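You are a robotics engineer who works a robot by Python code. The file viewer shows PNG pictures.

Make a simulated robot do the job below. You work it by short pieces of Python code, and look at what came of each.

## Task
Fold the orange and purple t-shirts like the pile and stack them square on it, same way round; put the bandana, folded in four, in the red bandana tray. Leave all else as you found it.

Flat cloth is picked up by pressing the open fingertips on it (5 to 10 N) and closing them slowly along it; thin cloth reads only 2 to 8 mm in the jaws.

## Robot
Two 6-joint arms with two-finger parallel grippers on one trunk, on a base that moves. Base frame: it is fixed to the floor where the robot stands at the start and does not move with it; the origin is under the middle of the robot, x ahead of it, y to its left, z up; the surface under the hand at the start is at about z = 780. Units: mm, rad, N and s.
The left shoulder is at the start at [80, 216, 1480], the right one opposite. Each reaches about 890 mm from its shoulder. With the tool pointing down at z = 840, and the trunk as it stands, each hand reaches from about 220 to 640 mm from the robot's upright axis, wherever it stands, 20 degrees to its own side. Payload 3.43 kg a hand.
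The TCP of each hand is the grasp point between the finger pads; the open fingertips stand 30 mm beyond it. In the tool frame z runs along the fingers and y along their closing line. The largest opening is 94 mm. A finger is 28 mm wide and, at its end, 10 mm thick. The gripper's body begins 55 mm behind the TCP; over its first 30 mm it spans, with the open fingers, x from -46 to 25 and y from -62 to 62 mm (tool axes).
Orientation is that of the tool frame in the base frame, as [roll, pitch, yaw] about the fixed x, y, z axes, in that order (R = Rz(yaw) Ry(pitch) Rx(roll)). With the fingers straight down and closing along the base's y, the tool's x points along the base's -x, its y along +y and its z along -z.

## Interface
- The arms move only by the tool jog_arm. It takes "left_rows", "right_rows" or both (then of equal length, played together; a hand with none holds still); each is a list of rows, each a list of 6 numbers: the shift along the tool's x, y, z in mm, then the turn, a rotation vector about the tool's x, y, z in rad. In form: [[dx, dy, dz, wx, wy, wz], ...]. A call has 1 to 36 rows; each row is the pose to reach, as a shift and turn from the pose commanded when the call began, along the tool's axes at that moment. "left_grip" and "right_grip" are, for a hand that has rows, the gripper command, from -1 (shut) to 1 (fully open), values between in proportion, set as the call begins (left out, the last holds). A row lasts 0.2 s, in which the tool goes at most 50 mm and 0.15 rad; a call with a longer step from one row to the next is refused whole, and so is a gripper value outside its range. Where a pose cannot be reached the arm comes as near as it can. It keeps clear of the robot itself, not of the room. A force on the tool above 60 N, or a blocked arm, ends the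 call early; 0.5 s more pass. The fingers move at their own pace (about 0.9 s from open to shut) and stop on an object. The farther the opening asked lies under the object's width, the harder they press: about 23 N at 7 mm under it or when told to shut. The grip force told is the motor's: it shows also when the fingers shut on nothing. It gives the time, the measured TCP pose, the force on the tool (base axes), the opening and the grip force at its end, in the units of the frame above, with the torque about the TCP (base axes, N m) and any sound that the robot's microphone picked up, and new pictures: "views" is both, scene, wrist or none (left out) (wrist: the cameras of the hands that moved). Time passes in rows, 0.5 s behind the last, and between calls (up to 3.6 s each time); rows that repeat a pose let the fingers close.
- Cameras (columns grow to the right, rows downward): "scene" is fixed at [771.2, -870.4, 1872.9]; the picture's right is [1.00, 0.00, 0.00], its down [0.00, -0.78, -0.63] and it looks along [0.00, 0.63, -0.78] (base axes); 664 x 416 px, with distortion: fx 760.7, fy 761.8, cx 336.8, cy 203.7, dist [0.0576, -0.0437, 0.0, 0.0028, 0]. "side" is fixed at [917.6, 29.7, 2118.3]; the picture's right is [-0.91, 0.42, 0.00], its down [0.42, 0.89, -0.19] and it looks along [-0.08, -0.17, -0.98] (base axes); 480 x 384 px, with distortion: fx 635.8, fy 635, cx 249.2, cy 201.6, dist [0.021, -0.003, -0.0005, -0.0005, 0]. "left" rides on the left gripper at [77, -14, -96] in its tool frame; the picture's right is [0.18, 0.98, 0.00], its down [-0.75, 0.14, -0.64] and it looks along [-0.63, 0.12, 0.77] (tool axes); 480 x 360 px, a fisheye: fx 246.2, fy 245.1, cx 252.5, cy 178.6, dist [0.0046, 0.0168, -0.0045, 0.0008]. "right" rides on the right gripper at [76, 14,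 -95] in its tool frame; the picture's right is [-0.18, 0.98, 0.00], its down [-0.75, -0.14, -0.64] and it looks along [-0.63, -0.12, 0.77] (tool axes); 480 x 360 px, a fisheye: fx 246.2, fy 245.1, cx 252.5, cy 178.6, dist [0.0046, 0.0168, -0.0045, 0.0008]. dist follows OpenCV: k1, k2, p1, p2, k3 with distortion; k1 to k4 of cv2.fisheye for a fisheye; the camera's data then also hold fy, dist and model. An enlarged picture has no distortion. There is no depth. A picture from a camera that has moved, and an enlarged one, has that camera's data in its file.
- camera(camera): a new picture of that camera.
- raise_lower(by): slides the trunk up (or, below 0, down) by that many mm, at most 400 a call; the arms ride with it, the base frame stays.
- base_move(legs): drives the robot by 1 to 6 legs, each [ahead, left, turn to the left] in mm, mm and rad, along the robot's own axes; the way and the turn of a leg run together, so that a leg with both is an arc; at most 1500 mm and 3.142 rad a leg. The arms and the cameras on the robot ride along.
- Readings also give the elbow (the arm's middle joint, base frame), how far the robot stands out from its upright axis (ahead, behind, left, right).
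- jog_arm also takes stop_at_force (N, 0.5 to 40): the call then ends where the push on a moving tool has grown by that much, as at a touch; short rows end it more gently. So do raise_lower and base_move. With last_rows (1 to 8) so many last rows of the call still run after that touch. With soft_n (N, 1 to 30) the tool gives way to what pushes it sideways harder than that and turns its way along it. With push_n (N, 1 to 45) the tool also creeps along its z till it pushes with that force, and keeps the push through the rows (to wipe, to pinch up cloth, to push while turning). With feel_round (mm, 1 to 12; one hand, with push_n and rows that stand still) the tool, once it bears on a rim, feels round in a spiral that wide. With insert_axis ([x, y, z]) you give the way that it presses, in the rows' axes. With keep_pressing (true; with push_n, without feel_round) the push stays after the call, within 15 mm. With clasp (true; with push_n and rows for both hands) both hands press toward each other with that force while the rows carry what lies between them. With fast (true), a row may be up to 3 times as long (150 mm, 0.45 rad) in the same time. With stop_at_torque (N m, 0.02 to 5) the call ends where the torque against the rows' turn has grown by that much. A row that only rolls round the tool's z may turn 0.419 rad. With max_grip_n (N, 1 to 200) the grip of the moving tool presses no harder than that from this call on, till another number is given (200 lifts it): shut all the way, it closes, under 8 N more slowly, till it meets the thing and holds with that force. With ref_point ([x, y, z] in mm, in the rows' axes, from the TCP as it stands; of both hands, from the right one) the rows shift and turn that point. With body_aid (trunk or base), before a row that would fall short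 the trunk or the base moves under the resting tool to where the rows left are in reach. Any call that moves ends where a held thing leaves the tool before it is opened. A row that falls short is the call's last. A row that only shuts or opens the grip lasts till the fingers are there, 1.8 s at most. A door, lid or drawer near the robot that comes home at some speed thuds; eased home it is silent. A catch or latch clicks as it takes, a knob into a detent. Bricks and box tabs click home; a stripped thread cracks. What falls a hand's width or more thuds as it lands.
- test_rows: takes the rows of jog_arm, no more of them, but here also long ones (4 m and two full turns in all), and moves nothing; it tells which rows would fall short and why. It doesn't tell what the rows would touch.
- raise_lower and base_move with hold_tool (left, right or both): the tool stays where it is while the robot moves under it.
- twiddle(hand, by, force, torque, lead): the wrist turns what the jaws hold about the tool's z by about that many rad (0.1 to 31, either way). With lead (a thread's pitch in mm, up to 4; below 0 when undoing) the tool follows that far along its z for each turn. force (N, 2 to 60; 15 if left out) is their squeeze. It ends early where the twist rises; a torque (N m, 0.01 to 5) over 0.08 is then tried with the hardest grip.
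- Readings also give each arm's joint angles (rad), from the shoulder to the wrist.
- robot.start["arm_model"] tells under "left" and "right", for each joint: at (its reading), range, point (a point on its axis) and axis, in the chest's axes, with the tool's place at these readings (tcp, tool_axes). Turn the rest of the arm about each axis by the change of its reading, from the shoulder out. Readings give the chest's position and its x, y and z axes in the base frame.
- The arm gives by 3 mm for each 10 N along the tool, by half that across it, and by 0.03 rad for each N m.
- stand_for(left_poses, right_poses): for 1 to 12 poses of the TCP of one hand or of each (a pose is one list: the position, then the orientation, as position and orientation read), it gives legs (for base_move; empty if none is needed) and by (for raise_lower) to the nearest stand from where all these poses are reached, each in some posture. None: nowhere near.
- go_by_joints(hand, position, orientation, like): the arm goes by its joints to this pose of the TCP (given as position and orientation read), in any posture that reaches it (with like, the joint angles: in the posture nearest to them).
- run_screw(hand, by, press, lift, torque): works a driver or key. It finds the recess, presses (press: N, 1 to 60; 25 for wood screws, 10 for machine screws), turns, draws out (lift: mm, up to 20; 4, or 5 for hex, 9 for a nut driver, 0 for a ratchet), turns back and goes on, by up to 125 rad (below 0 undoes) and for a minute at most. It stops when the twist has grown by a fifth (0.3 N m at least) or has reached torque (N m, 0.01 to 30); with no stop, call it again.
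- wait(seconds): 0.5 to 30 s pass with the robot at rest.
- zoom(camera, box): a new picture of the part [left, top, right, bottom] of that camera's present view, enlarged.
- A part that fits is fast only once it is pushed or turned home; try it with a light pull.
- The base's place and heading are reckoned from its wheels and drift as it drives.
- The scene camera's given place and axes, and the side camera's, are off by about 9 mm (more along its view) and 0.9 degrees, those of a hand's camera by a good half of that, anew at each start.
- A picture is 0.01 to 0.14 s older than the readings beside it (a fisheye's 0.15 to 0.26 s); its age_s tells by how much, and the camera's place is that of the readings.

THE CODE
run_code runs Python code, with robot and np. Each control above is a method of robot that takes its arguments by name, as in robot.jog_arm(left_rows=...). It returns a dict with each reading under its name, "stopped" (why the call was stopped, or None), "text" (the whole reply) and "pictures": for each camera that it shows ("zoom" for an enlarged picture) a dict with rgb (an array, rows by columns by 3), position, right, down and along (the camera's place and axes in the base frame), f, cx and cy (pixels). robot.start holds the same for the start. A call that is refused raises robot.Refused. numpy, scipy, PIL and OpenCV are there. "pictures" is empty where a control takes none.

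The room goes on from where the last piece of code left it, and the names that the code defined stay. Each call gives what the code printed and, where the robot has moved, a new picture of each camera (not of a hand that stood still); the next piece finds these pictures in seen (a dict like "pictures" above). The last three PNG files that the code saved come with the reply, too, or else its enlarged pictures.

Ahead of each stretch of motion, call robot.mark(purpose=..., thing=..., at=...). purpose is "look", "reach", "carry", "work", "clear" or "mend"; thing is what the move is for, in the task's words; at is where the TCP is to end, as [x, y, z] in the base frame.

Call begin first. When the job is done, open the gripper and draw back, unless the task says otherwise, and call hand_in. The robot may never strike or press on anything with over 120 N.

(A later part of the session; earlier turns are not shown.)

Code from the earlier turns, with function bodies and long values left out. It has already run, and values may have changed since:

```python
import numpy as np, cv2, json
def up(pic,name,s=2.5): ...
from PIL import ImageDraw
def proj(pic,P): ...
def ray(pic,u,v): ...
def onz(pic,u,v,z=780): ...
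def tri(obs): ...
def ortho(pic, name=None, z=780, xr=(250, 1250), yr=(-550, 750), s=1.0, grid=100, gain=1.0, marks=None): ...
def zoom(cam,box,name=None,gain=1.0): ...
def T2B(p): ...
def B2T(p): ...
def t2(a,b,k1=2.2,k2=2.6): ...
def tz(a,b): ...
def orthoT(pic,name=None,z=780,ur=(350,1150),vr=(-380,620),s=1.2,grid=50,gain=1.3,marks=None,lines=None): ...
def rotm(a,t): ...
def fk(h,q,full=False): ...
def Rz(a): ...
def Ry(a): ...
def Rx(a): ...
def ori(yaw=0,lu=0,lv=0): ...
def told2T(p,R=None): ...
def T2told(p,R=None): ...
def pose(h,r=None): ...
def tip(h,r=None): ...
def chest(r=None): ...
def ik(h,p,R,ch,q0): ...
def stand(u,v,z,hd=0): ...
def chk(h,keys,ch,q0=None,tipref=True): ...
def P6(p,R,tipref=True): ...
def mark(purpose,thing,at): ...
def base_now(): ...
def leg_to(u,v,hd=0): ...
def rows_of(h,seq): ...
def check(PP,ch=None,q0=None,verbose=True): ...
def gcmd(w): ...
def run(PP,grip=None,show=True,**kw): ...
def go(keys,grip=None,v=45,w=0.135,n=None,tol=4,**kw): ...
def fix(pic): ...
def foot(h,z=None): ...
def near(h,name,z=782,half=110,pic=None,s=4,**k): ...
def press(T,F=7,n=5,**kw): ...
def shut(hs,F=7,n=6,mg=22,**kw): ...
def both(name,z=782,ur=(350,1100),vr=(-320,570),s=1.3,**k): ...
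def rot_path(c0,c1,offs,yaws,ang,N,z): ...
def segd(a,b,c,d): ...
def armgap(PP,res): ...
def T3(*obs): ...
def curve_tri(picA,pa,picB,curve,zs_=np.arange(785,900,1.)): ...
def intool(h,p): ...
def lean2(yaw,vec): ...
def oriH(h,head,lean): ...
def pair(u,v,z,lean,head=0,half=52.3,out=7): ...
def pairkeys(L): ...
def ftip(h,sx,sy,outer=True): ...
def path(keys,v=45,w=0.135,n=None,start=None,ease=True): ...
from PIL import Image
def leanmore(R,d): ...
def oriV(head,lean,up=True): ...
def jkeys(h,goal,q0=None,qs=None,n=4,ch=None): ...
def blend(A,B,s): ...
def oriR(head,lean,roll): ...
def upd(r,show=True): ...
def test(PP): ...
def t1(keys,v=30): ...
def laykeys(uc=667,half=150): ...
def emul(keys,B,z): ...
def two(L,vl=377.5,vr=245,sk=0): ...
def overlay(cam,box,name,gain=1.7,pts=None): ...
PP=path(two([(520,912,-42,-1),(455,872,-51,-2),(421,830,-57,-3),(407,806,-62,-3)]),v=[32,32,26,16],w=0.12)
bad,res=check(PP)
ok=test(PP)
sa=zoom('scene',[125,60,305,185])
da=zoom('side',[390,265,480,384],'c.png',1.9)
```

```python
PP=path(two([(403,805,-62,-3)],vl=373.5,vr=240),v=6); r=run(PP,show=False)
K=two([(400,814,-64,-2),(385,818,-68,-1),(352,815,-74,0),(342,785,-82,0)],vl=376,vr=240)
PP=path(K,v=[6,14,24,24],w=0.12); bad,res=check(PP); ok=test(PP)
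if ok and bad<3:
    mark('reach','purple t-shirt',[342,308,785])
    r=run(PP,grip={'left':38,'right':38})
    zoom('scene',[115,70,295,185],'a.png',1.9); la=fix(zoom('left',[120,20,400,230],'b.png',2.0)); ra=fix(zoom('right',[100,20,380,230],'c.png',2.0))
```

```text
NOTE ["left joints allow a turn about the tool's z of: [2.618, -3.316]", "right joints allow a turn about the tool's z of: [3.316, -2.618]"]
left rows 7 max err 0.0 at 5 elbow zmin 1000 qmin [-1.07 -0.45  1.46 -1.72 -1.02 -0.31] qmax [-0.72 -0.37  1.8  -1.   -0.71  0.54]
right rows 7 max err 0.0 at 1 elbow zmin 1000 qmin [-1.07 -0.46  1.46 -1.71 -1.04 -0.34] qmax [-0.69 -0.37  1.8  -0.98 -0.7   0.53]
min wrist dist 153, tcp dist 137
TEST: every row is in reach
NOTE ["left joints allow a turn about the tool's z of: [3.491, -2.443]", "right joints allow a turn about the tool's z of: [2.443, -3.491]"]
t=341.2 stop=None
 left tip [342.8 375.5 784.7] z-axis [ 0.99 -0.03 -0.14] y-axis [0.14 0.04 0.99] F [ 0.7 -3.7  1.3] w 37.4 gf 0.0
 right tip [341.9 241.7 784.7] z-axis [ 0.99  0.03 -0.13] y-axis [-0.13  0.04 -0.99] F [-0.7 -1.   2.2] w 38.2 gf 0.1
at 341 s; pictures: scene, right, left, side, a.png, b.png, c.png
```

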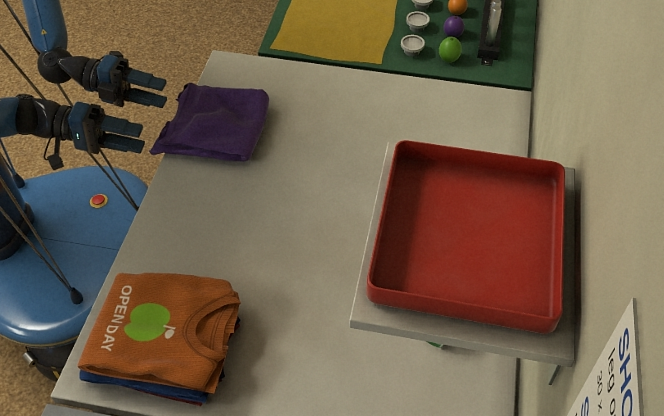

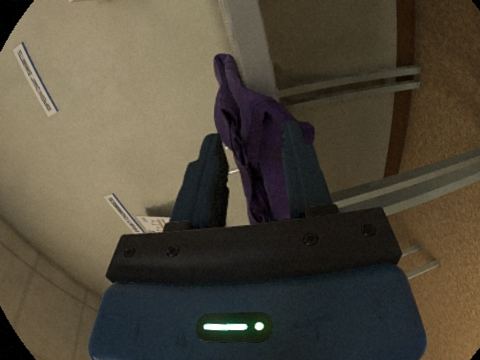

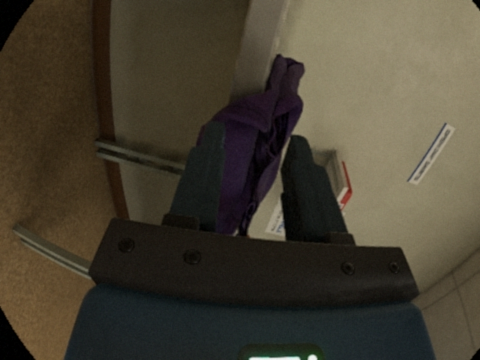

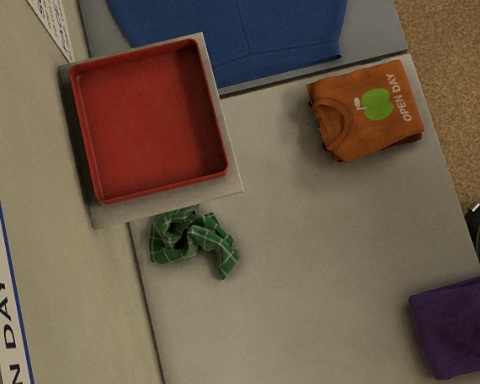

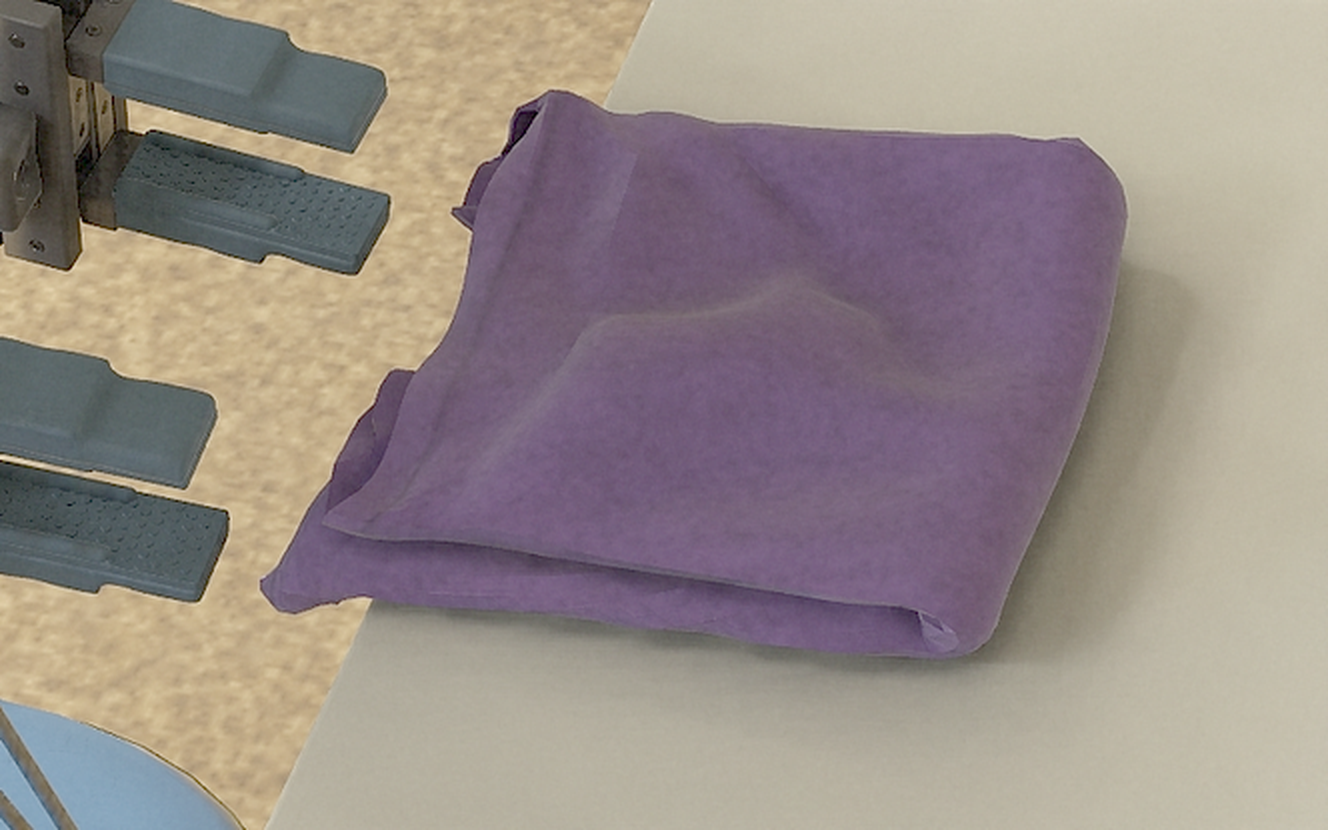

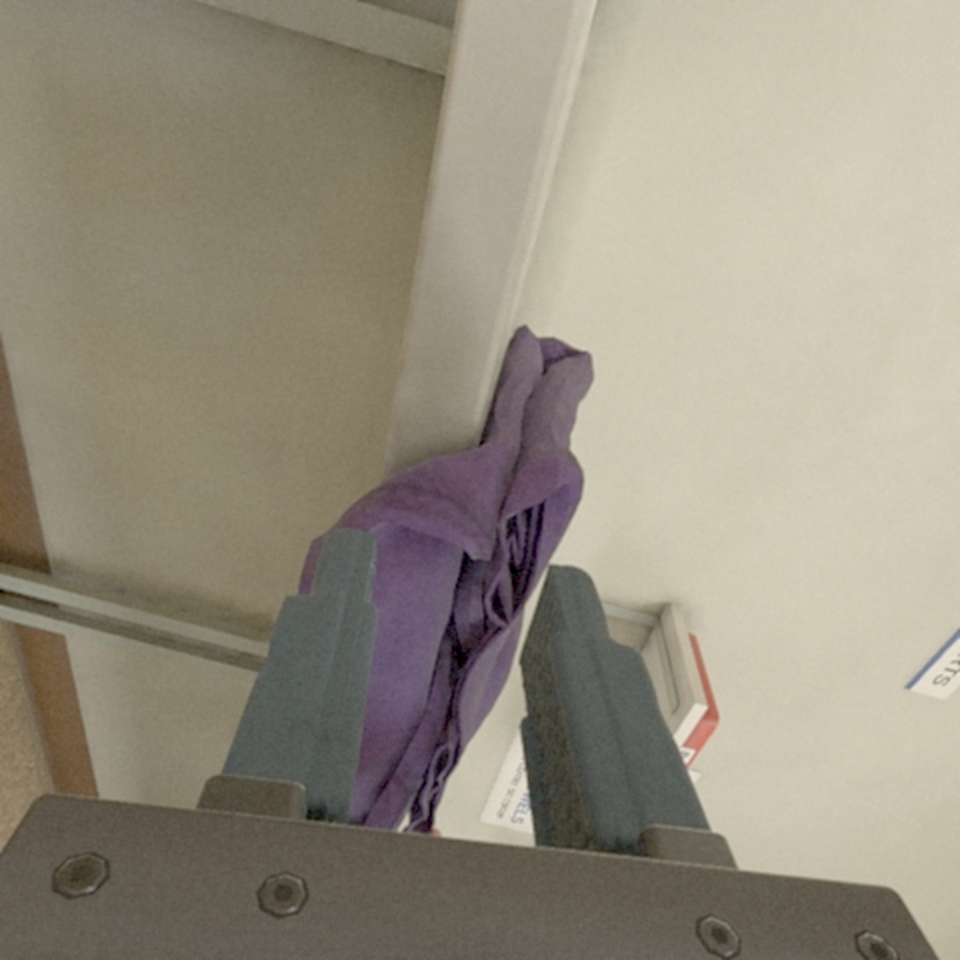

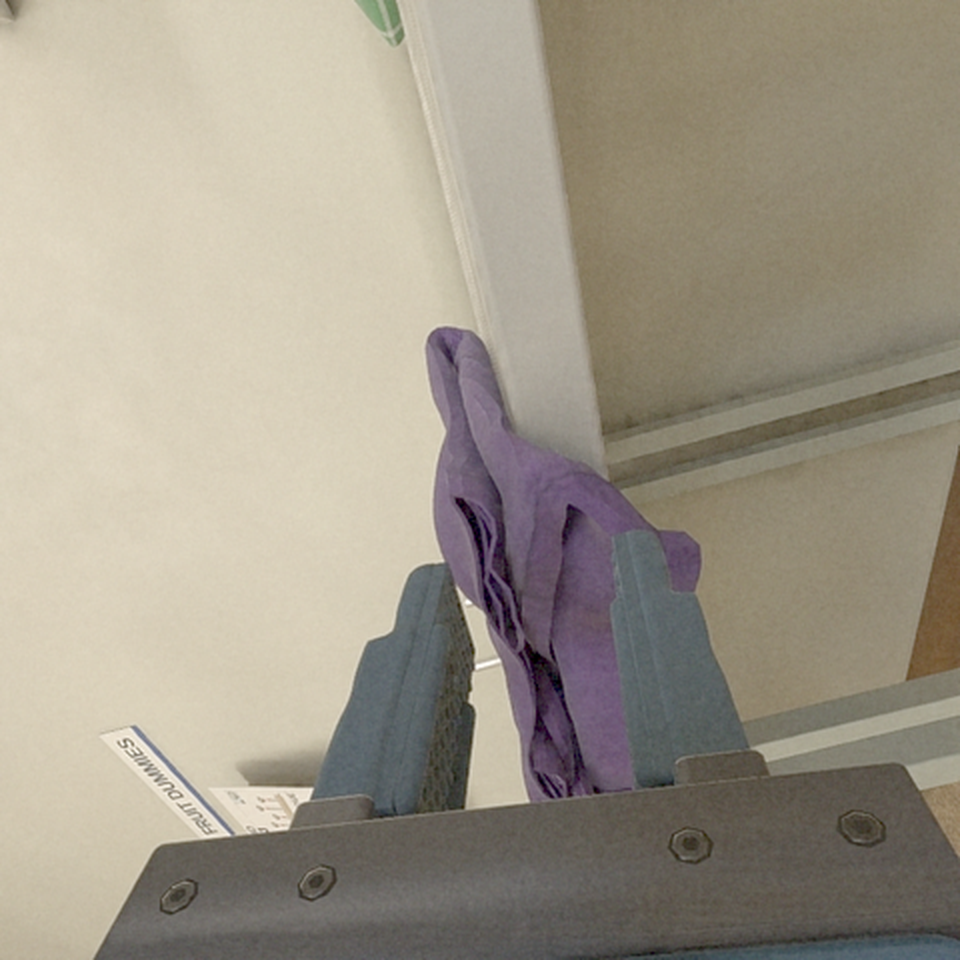

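```python
import inspect
for c in ['scene','side','left','right']:
    seen[c]=robot.camera(camera=c)['pictures'][c]
print(tip('left'),tip('right'),base_now(),chest())
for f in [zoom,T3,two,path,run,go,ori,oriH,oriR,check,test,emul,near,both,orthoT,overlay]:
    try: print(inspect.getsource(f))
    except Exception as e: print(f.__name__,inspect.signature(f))
la=zoom('left',[0,0,480,360],'la',1.0)
ra=zoom('right',[0,0,480,360],'ra',1.0)
```

```text
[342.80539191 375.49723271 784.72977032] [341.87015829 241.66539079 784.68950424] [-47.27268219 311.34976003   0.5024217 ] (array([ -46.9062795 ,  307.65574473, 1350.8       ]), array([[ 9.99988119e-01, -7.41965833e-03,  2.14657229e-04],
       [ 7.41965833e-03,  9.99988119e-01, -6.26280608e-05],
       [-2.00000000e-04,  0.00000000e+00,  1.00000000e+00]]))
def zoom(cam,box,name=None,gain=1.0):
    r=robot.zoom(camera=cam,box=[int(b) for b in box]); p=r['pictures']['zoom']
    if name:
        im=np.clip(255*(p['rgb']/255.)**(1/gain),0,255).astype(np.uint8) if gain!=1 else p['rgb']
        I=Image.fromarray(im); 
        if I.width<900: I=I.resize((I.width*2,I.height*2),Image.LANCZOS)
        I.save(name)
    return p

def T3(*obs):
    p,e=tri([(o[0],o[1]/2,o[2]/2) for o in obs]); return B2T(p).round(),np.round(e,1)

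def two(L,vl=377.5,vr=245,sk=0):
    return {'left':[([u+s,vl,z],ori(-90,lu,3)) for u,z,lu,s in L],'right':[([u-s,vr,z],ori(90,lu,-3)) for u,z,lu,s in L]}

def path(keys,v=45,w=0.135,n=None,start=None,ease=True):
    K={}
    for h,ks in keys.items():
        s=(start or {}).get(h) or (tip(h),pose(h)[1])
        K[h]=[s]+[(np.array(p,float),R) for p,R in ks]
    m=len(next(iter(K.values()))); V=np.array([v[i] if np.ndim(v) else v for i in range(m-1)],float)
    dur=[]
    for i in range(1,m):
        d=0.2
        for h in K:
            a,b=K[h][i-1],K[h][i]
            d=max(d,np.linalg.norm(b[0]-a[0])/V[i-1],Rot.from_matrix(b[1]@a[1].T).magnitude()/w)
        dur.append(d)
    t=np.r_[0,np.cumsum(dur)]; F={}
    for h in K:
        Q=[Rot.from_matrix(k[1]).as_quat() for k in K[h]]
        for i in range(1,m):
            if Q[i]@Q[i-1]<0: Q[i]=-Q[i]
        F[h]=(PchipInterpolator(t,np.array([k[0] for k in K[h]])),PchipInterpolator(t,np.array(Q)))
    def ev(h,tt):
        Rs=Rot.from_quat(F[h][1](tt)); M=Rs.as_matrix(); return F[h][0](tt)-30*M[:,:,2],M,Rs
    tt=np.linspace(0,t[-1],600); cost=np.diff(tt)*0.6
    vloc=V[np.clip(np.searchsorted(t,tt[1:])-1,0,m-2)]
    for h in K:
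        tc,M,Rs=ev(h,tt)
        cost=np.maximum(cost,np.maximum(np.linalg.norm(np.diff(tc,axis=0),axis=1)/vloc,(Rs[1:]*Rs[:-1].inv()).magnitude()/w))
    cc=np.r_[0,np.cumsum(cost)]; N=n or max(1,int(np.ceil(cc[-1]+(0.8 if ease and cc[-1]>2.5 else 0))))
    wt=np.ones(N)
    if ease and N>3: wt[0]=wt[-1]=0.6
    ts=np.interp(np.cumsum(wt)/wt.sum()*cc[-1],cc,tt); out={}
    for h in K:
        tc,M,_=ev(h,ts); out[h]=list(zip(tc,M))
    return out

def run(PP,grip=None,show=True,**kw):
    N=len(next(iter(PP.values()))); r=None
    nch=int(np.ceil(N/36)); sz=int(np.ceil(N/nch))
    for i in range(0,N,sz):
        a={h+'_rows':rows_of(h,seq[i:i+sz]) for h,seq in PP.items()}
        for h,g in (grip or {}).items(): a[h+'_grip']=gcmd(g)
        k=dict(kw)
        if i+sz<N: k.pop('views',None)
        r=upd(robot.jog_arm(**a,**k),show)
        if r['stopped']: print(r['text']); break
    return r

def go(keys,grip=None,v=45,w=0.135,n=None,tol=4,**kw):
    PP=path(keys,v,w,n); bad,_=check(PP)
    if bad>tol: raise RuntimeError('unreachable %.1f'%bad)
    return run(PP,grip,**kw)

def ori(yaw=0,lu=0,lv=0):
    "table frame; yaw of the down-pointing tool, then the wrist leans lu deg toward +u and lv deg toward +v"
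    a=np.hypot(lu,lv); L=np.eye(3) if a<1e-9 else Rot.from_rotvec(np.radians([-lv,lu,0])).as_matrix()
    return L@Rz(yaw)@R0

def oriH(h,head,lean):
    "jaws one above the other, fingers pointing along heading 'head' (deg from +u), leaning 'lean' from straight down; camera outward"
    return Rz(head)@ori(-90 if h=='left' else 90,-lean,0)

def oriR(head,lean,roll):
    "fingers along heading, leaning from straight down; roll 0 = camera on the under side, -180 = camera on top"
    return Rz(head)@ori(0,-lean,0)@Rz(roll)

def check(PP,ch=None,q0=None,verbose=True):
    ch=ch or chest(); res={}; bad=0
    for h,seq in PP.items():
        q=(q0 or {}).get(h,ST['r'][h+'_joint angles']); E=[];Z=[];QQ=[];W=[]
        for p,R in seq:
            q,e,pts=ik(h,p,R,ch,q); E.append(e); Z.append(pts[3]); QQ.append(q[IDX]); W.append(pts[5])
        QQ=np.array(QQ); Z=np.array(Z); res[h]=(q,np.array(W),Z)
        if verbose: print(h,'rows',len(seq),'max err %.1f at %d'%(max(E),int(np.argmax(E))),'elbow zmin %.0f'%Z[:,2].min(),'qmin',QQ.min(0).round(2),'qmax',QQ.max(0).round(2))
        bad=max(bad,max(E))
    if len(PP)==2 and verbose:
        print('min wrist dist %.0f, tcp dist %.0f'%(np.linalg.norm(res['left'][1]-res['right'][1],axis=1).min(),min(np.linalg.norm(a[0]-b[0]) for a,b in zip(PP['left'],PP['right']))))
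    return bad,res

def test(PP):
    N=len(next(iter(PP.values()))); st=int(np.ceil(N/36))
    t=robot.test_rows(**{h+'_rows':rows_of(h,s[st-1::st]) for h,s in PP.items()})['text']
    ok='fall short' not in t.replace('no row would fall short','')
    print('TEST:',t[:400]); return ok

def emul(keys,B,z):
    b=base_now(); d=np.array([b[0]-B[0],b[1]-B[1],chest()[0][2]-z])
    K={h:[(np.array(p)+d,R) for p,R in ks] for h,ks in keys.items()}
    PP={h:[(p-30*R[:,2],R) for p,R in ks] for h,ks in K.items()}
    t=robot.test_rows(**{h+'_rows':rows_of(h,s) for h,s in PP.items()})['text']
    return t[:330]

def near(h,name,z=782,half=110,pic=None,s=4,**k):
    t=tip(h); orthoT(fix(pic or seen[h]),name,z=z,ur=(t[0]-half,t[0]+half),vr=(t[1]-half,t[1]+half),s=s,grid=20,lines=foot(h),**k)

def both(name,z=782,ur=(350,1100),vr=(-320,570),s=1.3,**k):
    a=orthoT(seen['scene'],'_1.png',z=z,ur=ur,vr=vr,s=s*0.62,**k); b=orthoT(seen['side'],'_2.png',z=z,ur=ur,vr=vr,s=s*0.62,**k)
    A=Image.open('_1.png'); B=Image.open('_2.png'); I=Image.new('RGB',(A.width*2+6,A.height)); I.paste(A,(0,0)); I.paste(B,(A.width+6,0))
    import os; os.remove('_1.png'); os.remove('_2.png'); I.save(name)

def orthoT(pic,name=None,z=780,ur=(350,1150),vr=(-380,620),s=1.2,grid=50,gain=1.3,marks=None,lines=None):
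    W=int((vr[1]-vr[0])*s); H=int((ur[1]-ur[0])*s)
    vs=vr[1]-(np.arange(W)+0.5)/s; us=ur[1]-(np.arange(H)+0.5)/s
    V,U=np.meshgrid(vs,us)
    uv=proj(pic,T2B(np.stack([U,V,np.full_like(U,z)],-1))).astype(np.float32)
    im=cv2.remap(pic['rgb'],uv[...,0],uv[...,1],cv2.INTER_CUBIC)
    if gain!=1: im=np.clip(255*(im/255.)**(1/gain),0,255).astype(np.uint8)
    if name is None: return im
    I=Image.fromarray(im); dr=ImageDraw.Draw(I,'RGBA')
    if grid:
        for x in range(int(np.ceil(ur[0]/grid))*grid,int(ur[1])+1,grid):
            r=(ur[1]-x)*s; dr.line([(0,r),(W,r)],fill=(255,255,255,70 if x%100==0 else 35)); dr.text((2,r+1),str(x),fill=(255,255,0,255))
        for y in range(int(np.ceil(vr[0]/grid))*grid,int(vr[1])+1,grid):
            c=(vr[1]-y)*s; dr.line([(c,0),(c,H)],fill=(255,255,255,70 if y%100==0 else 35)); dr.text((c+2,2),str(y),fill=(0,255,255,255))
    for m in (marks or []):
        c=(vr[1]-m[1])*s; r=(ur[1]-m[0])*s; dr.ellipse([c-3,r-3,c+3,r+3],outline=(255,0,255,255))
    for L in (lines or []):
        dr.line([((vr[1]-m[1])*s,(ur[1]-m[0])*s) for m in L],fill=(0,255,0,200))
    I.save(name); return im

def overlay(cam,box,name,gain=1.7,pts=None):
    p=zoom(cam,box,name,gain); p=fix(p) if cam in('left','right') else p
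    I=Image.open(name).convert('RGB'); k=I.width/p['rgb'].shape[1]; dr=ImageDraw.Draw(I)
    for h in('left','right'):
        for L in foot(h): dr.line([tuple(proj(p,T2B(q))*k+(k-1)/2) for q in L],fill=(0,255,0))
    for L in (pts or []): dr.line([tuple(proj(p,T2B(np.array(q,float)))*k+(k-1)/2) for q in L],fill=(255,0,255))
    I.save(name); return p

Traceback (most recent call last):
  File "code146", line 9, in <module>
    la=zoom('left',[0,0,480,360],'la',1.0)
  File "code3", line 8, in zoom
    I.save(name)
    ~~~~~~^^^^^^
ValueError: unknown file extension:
at 341 s; pictures: 540_zoom.png
```

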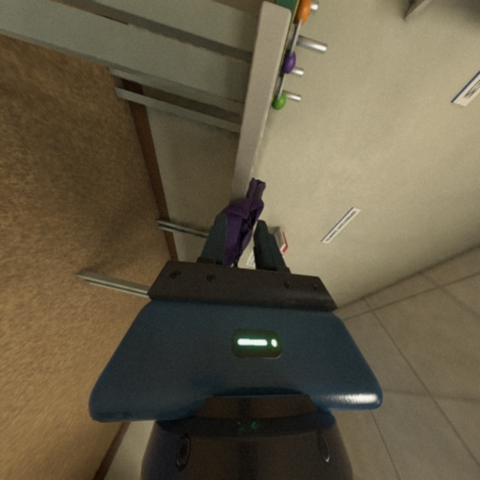

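```python
la=zoom('left',[190,110,310,230],'la.png',1.5)
ra=zoom('right',[190,110,310,230],'ra.png',1.5)
print(la['rgb'].shape)
both('b.png',z=795,ur=(300,680),vr=(160,460),s=2.6,grid=20)
```

```text
(480, 480, 3)
at 341 s; pictures: la.png, ra.png, b.png
```

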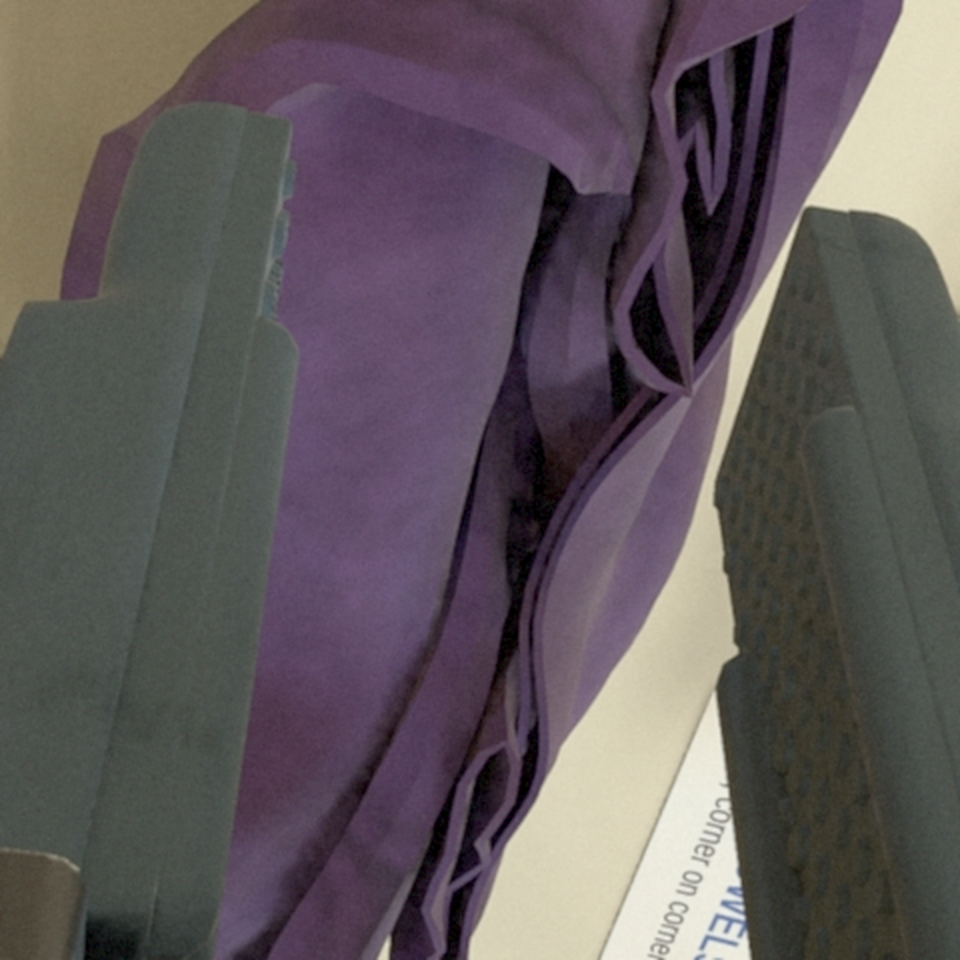

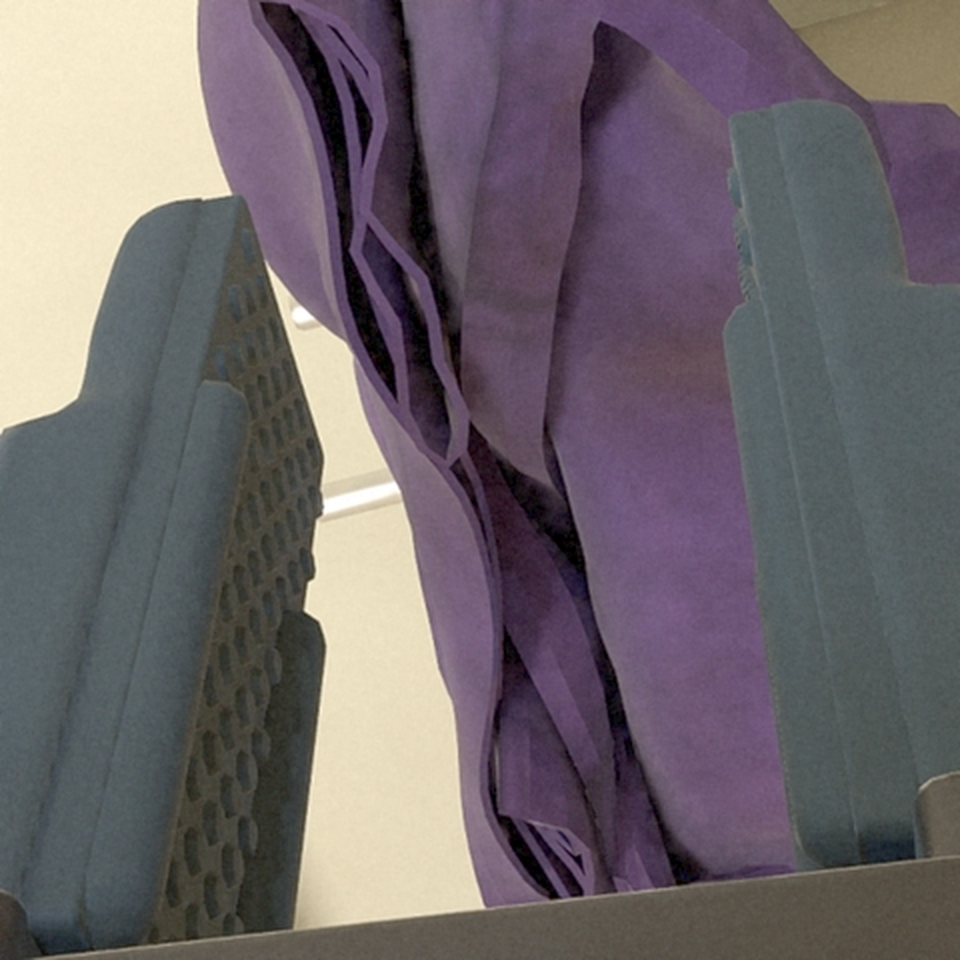

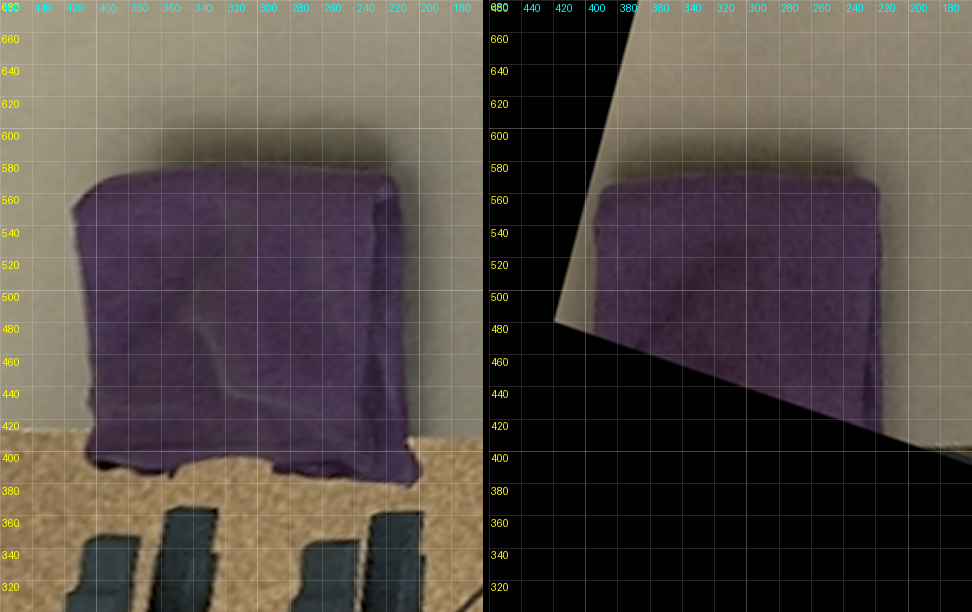

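```python
la=zoom('left',[175,75,315,215],'la.png',1.7)
ra=zoom('right',[190,75,330,215],'ra.png',1.7)
sc=zoom('scene',[90,60,210,180],'sc.png',1.7)
```

```text
at 341 s; pictures: la.png, ra.png, sc.png
```

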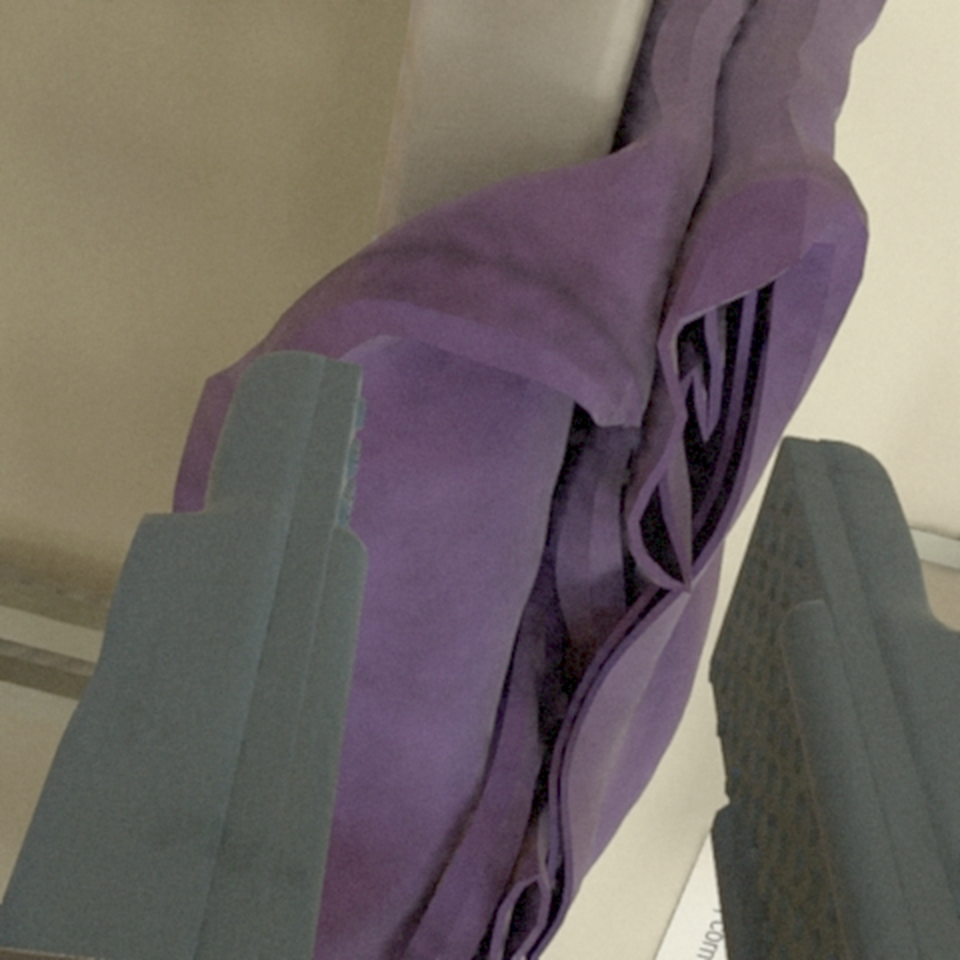

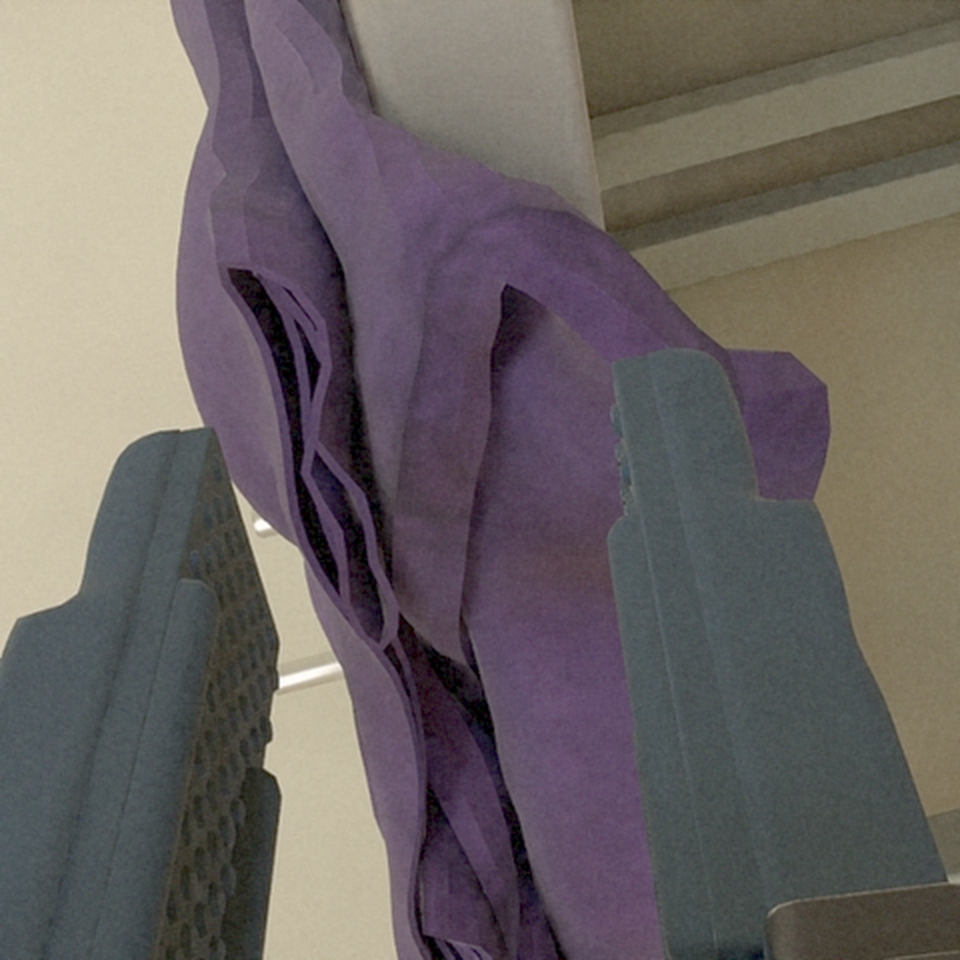

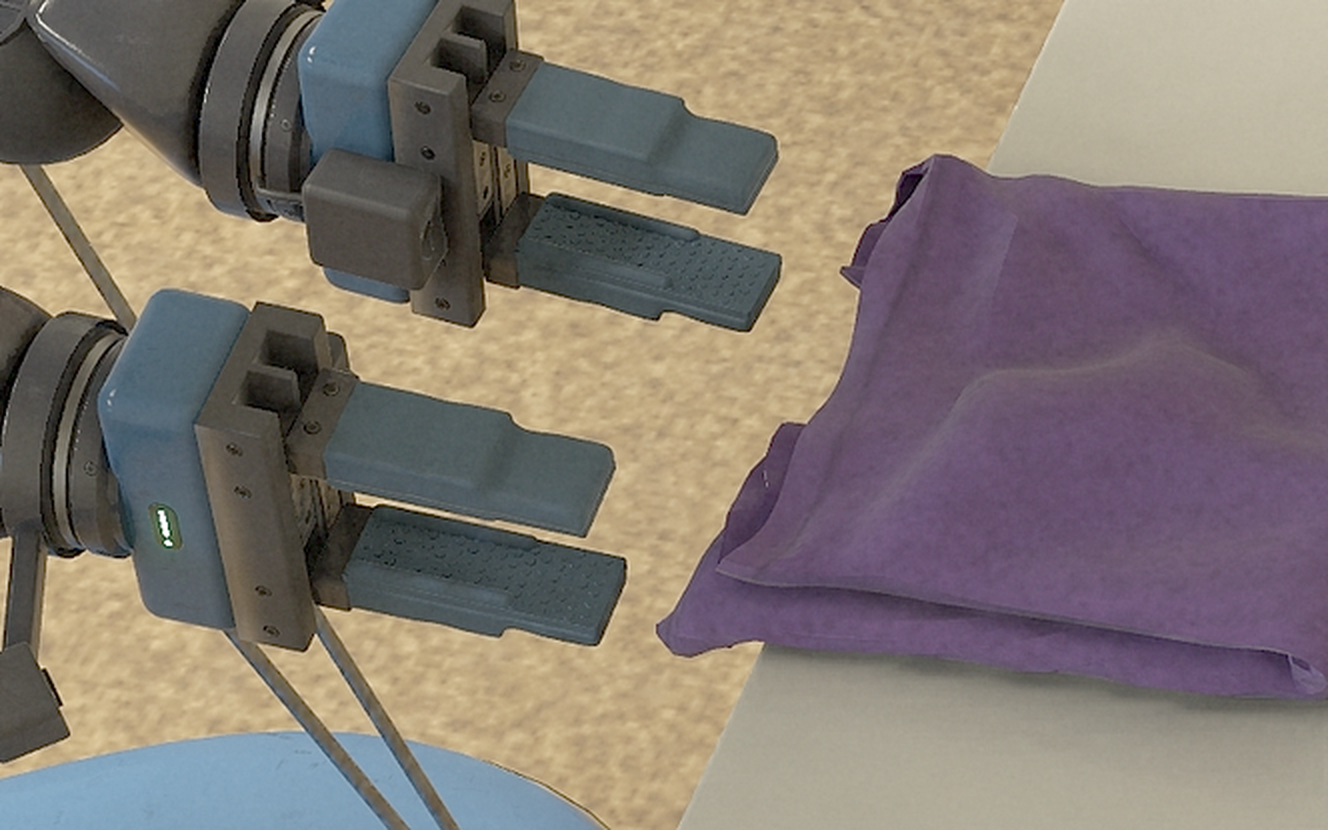

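```python
def onplane(pic,px,py,ax,val):
    o,d=ray(pic,px/2,py/2); o=B2T(o); d=B2T(o*0+d)-B2T(o*0); t=(val-o[ax])/d[ax]; return (o+t*d).round()
LA=fix(la); RA=fix(ra)
print('L cam',B2T(LA['position']).round(),'R cam',B2T(RA['position']).round())
for nm,p in [('corner',(210,380)),('side mid',(380,230)),('table edge top',(615,150)),('table edge bot',(380,225)),('edge',(380,320)),('flap',(640,425)),('hem corner',(680,320)),('hem top',(835,245)),('hem in',(690,585))]:
    print(nm,[onplane(LA,*p,1,v).tolist() for v in (400,380,360,340)], onplane(LA,*p,0,398))
print()
for nm,p in [('corner',(505,285)),('side mid',(600,230)),('c2',(725,350)),('c3',(825,385)),('table edge top',(372,110)),('table bot',(600,220)),('hem corner',(228,268)),('hem in',(385,645)),('flap',(470,680))]:
    print(nm,[onplane(RA,*p,1,v).tolist() for v in (215,235,255,275)], onplane(RA,*p,0,398))
print(sc['rgb'].shape)
for nm,a,b in [('R shoulder corner',(505,285),(657,628)),('R hem corner',(228,268),(720,568)),('R hem in',(385,645),(800,425)),('Rflap',(470,680),(785,425))]:
    k=1328/sc['rgb'].shape[1]
    print(nm,T3((RA,*a),(sc,b[0]*2/k,b[1]*2/k)))
for nm,a,b in [('L flap',(640,425),(842,270)),('L hem top',(835,245),(935,157)),('L hem corner',(680,320),(905,175))]:
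    print(nm,T3((LA,*a),(sc,b[0]*2/k,b[1]*2/k)))
```

```text
L cam [218. 455. 784.] R cam [217. 163. 785.]
corner [[307.0, 400.0, 761.0], [340.0, 380.0, 753.0], [372.0, 360.0, 745.0], [405.0, 340.0, 736.0]] [398. 344. 738.]
side mid [[337.0, 400.0, 767.0], [379.0, 380.0, 760.0], [422.0, 360.0, 754.0], [465.0, 340.0, 747.0]] [398. 371. 757.]
table edge top [[368.0, 400.0, 783.0], [422.0, 380.0, 783.0], [476.0, 360.0, 782.0], [530.0, 340.0, 782.0]] [398. 389. 783.]
table edge bot [[337.0, 400.0, 766.0], [381.0, 380.0, 760.0], [424.0, 360.0, 753.0], [467.0, 340.0, 747.0]] [398. 372. 757.]
edge [[322.0, 400.0, 770.0], [359.0, 380.0, 765.0], [397.0, 360.0, 759.0], [435.0, 340.0, 754.0]] [398. 360. 759.]
flap [[317.0, 400.0, 790.0], [353.0, 380.0, 793.0], [389.0, 360.0, 795.0], [425.0, 340.0, 797.0]] [398. 355. 795.]
hem corner [[335.0, 400.0, 792.0], [378.0, 380.0, 795.0], [421.0, 360.0, 798.0], [463.0, 340.0, 800.0]] [398. 371. 796.]
hem top [[360.0, 400.0, 805.0], [411.0, 380.0, 813.0], [462.0, 360.0, 821.0], [514.0, 340.0, 828.0]] [398. 385. 811.]
hem in [[299.0, 400.0, 795.0], [328.0, 380.0, 799.0], [358.0, 360.0, 803.0], [387.0, 340.0, 807.0]] [398. 333. 809.]

corner [[323.0, 215.0, 775.0], [364.0, 235.0, 771.0], [404.0, 255.0, 768.0], [445.0, 275.0, 764.0]] [398. 252. 768.]
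side mid [[328.0, 215.0, 767.0], [370.0, 235.0, 760.0], [412.0, 255.0, 753.0], [455.0, 275.0, 746.0]] [398. 248. 755.]
c2 [[306.0, 215.0, 764.0], [340.0, 235.0, 755.0], [374.0, 255.0, 747.0], [408.0, 275.0, 739.0]] [398. 269. 741.]
c3 [[299.0, 215.0, 759.0], [330.0, 235.0, 750.0], [361.0, 255.0, 740.0], [392.0, 275.0, 730.0]] [398. 279. 728.]
table edge top [[366.0, 215.0, 780.0], [423.0, 235.0, 779.0], [480.0, 255.0, 777.0], [536.0, 275.0, 775.0]] [398. 226. 779.]
table bot [[329.0, 215.0, 766.0], [372.0, 235.0, 759.0], [415.0, 255.0, 752.0], [458.0, 275.0, 745.0]] [398. 247. 755.]
hem corner [[339.0, 215.0, 796.0], [386.0, 235.0, 800.0], [433.0, 255.0, 804.0], [480.0, 275.0, 808.0]] [398. 240. 801.]
hem in [[285.0, 215.0, 789.0], [311.0, 235.0, 791.0], [337.0, 255.0, 792.0], [363.0, 275.0, 794.0]] [398. 302. 796.]
flap [[280.0, 215.0, 785.0], [304.0, 235.0, 785.0], [328.0, 255.0, 785.0], [352.0, 275.0, 785.0]] [398. 313. 786.]
(415, 664, 3)
R shoulder corner (array([364., 232., 769.]), array([3.4, 3.4]))
R hem corner (array([387., 233., 797.]), array([3.3, 3.3]))
R hem in (array([390., 294., 794.]), array([2.7, 2.7]))
Rflap (array([383., 299., 785.]), array([1., 1.]))
L flap (array([384., 360., 793.]), array([3.2, 3.2]))
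L hem top (array([406., 384., 814.]), array([2.1, 2.1]))
L hem corner (array([393., 380., 800.]), array([8., 8.]))
at 341 s; pictures: none, as the robot has not moved
```

```python
K=two([(350,779,-82,0),(391,777,-82,0)],375,242)
PP=path(K,v=[5,16]); print(len(PP['left'])); check(PP); test(PP)
mark('reach','purple t-shirt',[391,308,777])
r=run(PP,grip={'left':88,'right':88},max_grip_n=200)
la=zoom('left',[150,70,350,270],'la.png',1.7)
ra=zoom('right',[155,70,355,270],'ra.png',1.7)
sc=zoom('scene',[100,60,220,180],'sc.png',1.7)
```

```text
6
left rows 6 max err 0.0 at 4 elbow zmin 994 qmin [-1.06 -0.38  1.37 -1.86 -1.02  0.55] qmax [-0.84 -0.3   1.44 -1.72 -0.83  0.59]
right rows 6 max err 0.0 at 4 elbow zmin 994 qmin [-1.07 -0.38  1.38 -1.85 -1.04  0.55] qmax [-0.84 -0.3   1.44 -1.71 -0.84  0.59]
min wrist dist 149, tcp dist 135
TEST: every row is in reach
NOTE ["left joints allow a turn about the tool's z of: [3.491, -2.443]", "right joints allow a turn about the tool's z of: [2.443, -3.491]"]
t=343.1 stop=None
 left tip [390.7 375.9 776.8] z-axis [ 0.99 -0.04 -0.14] y-axis [0.14 0.03 0.99] F [ 1.8 -5.1  1.8] w 87.5 gf 0.0
 right tip [391.2 240.9 776.5] z-axis [ 0.99  0.04 -0.14] y-axis [-0.14  0.03 -0.99] F [-1.1  1.3  2. ] w 87.8 gf 0.1
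at 345 s; pictures: scene, right, left, side, la.png, ra.png, sc.png
```

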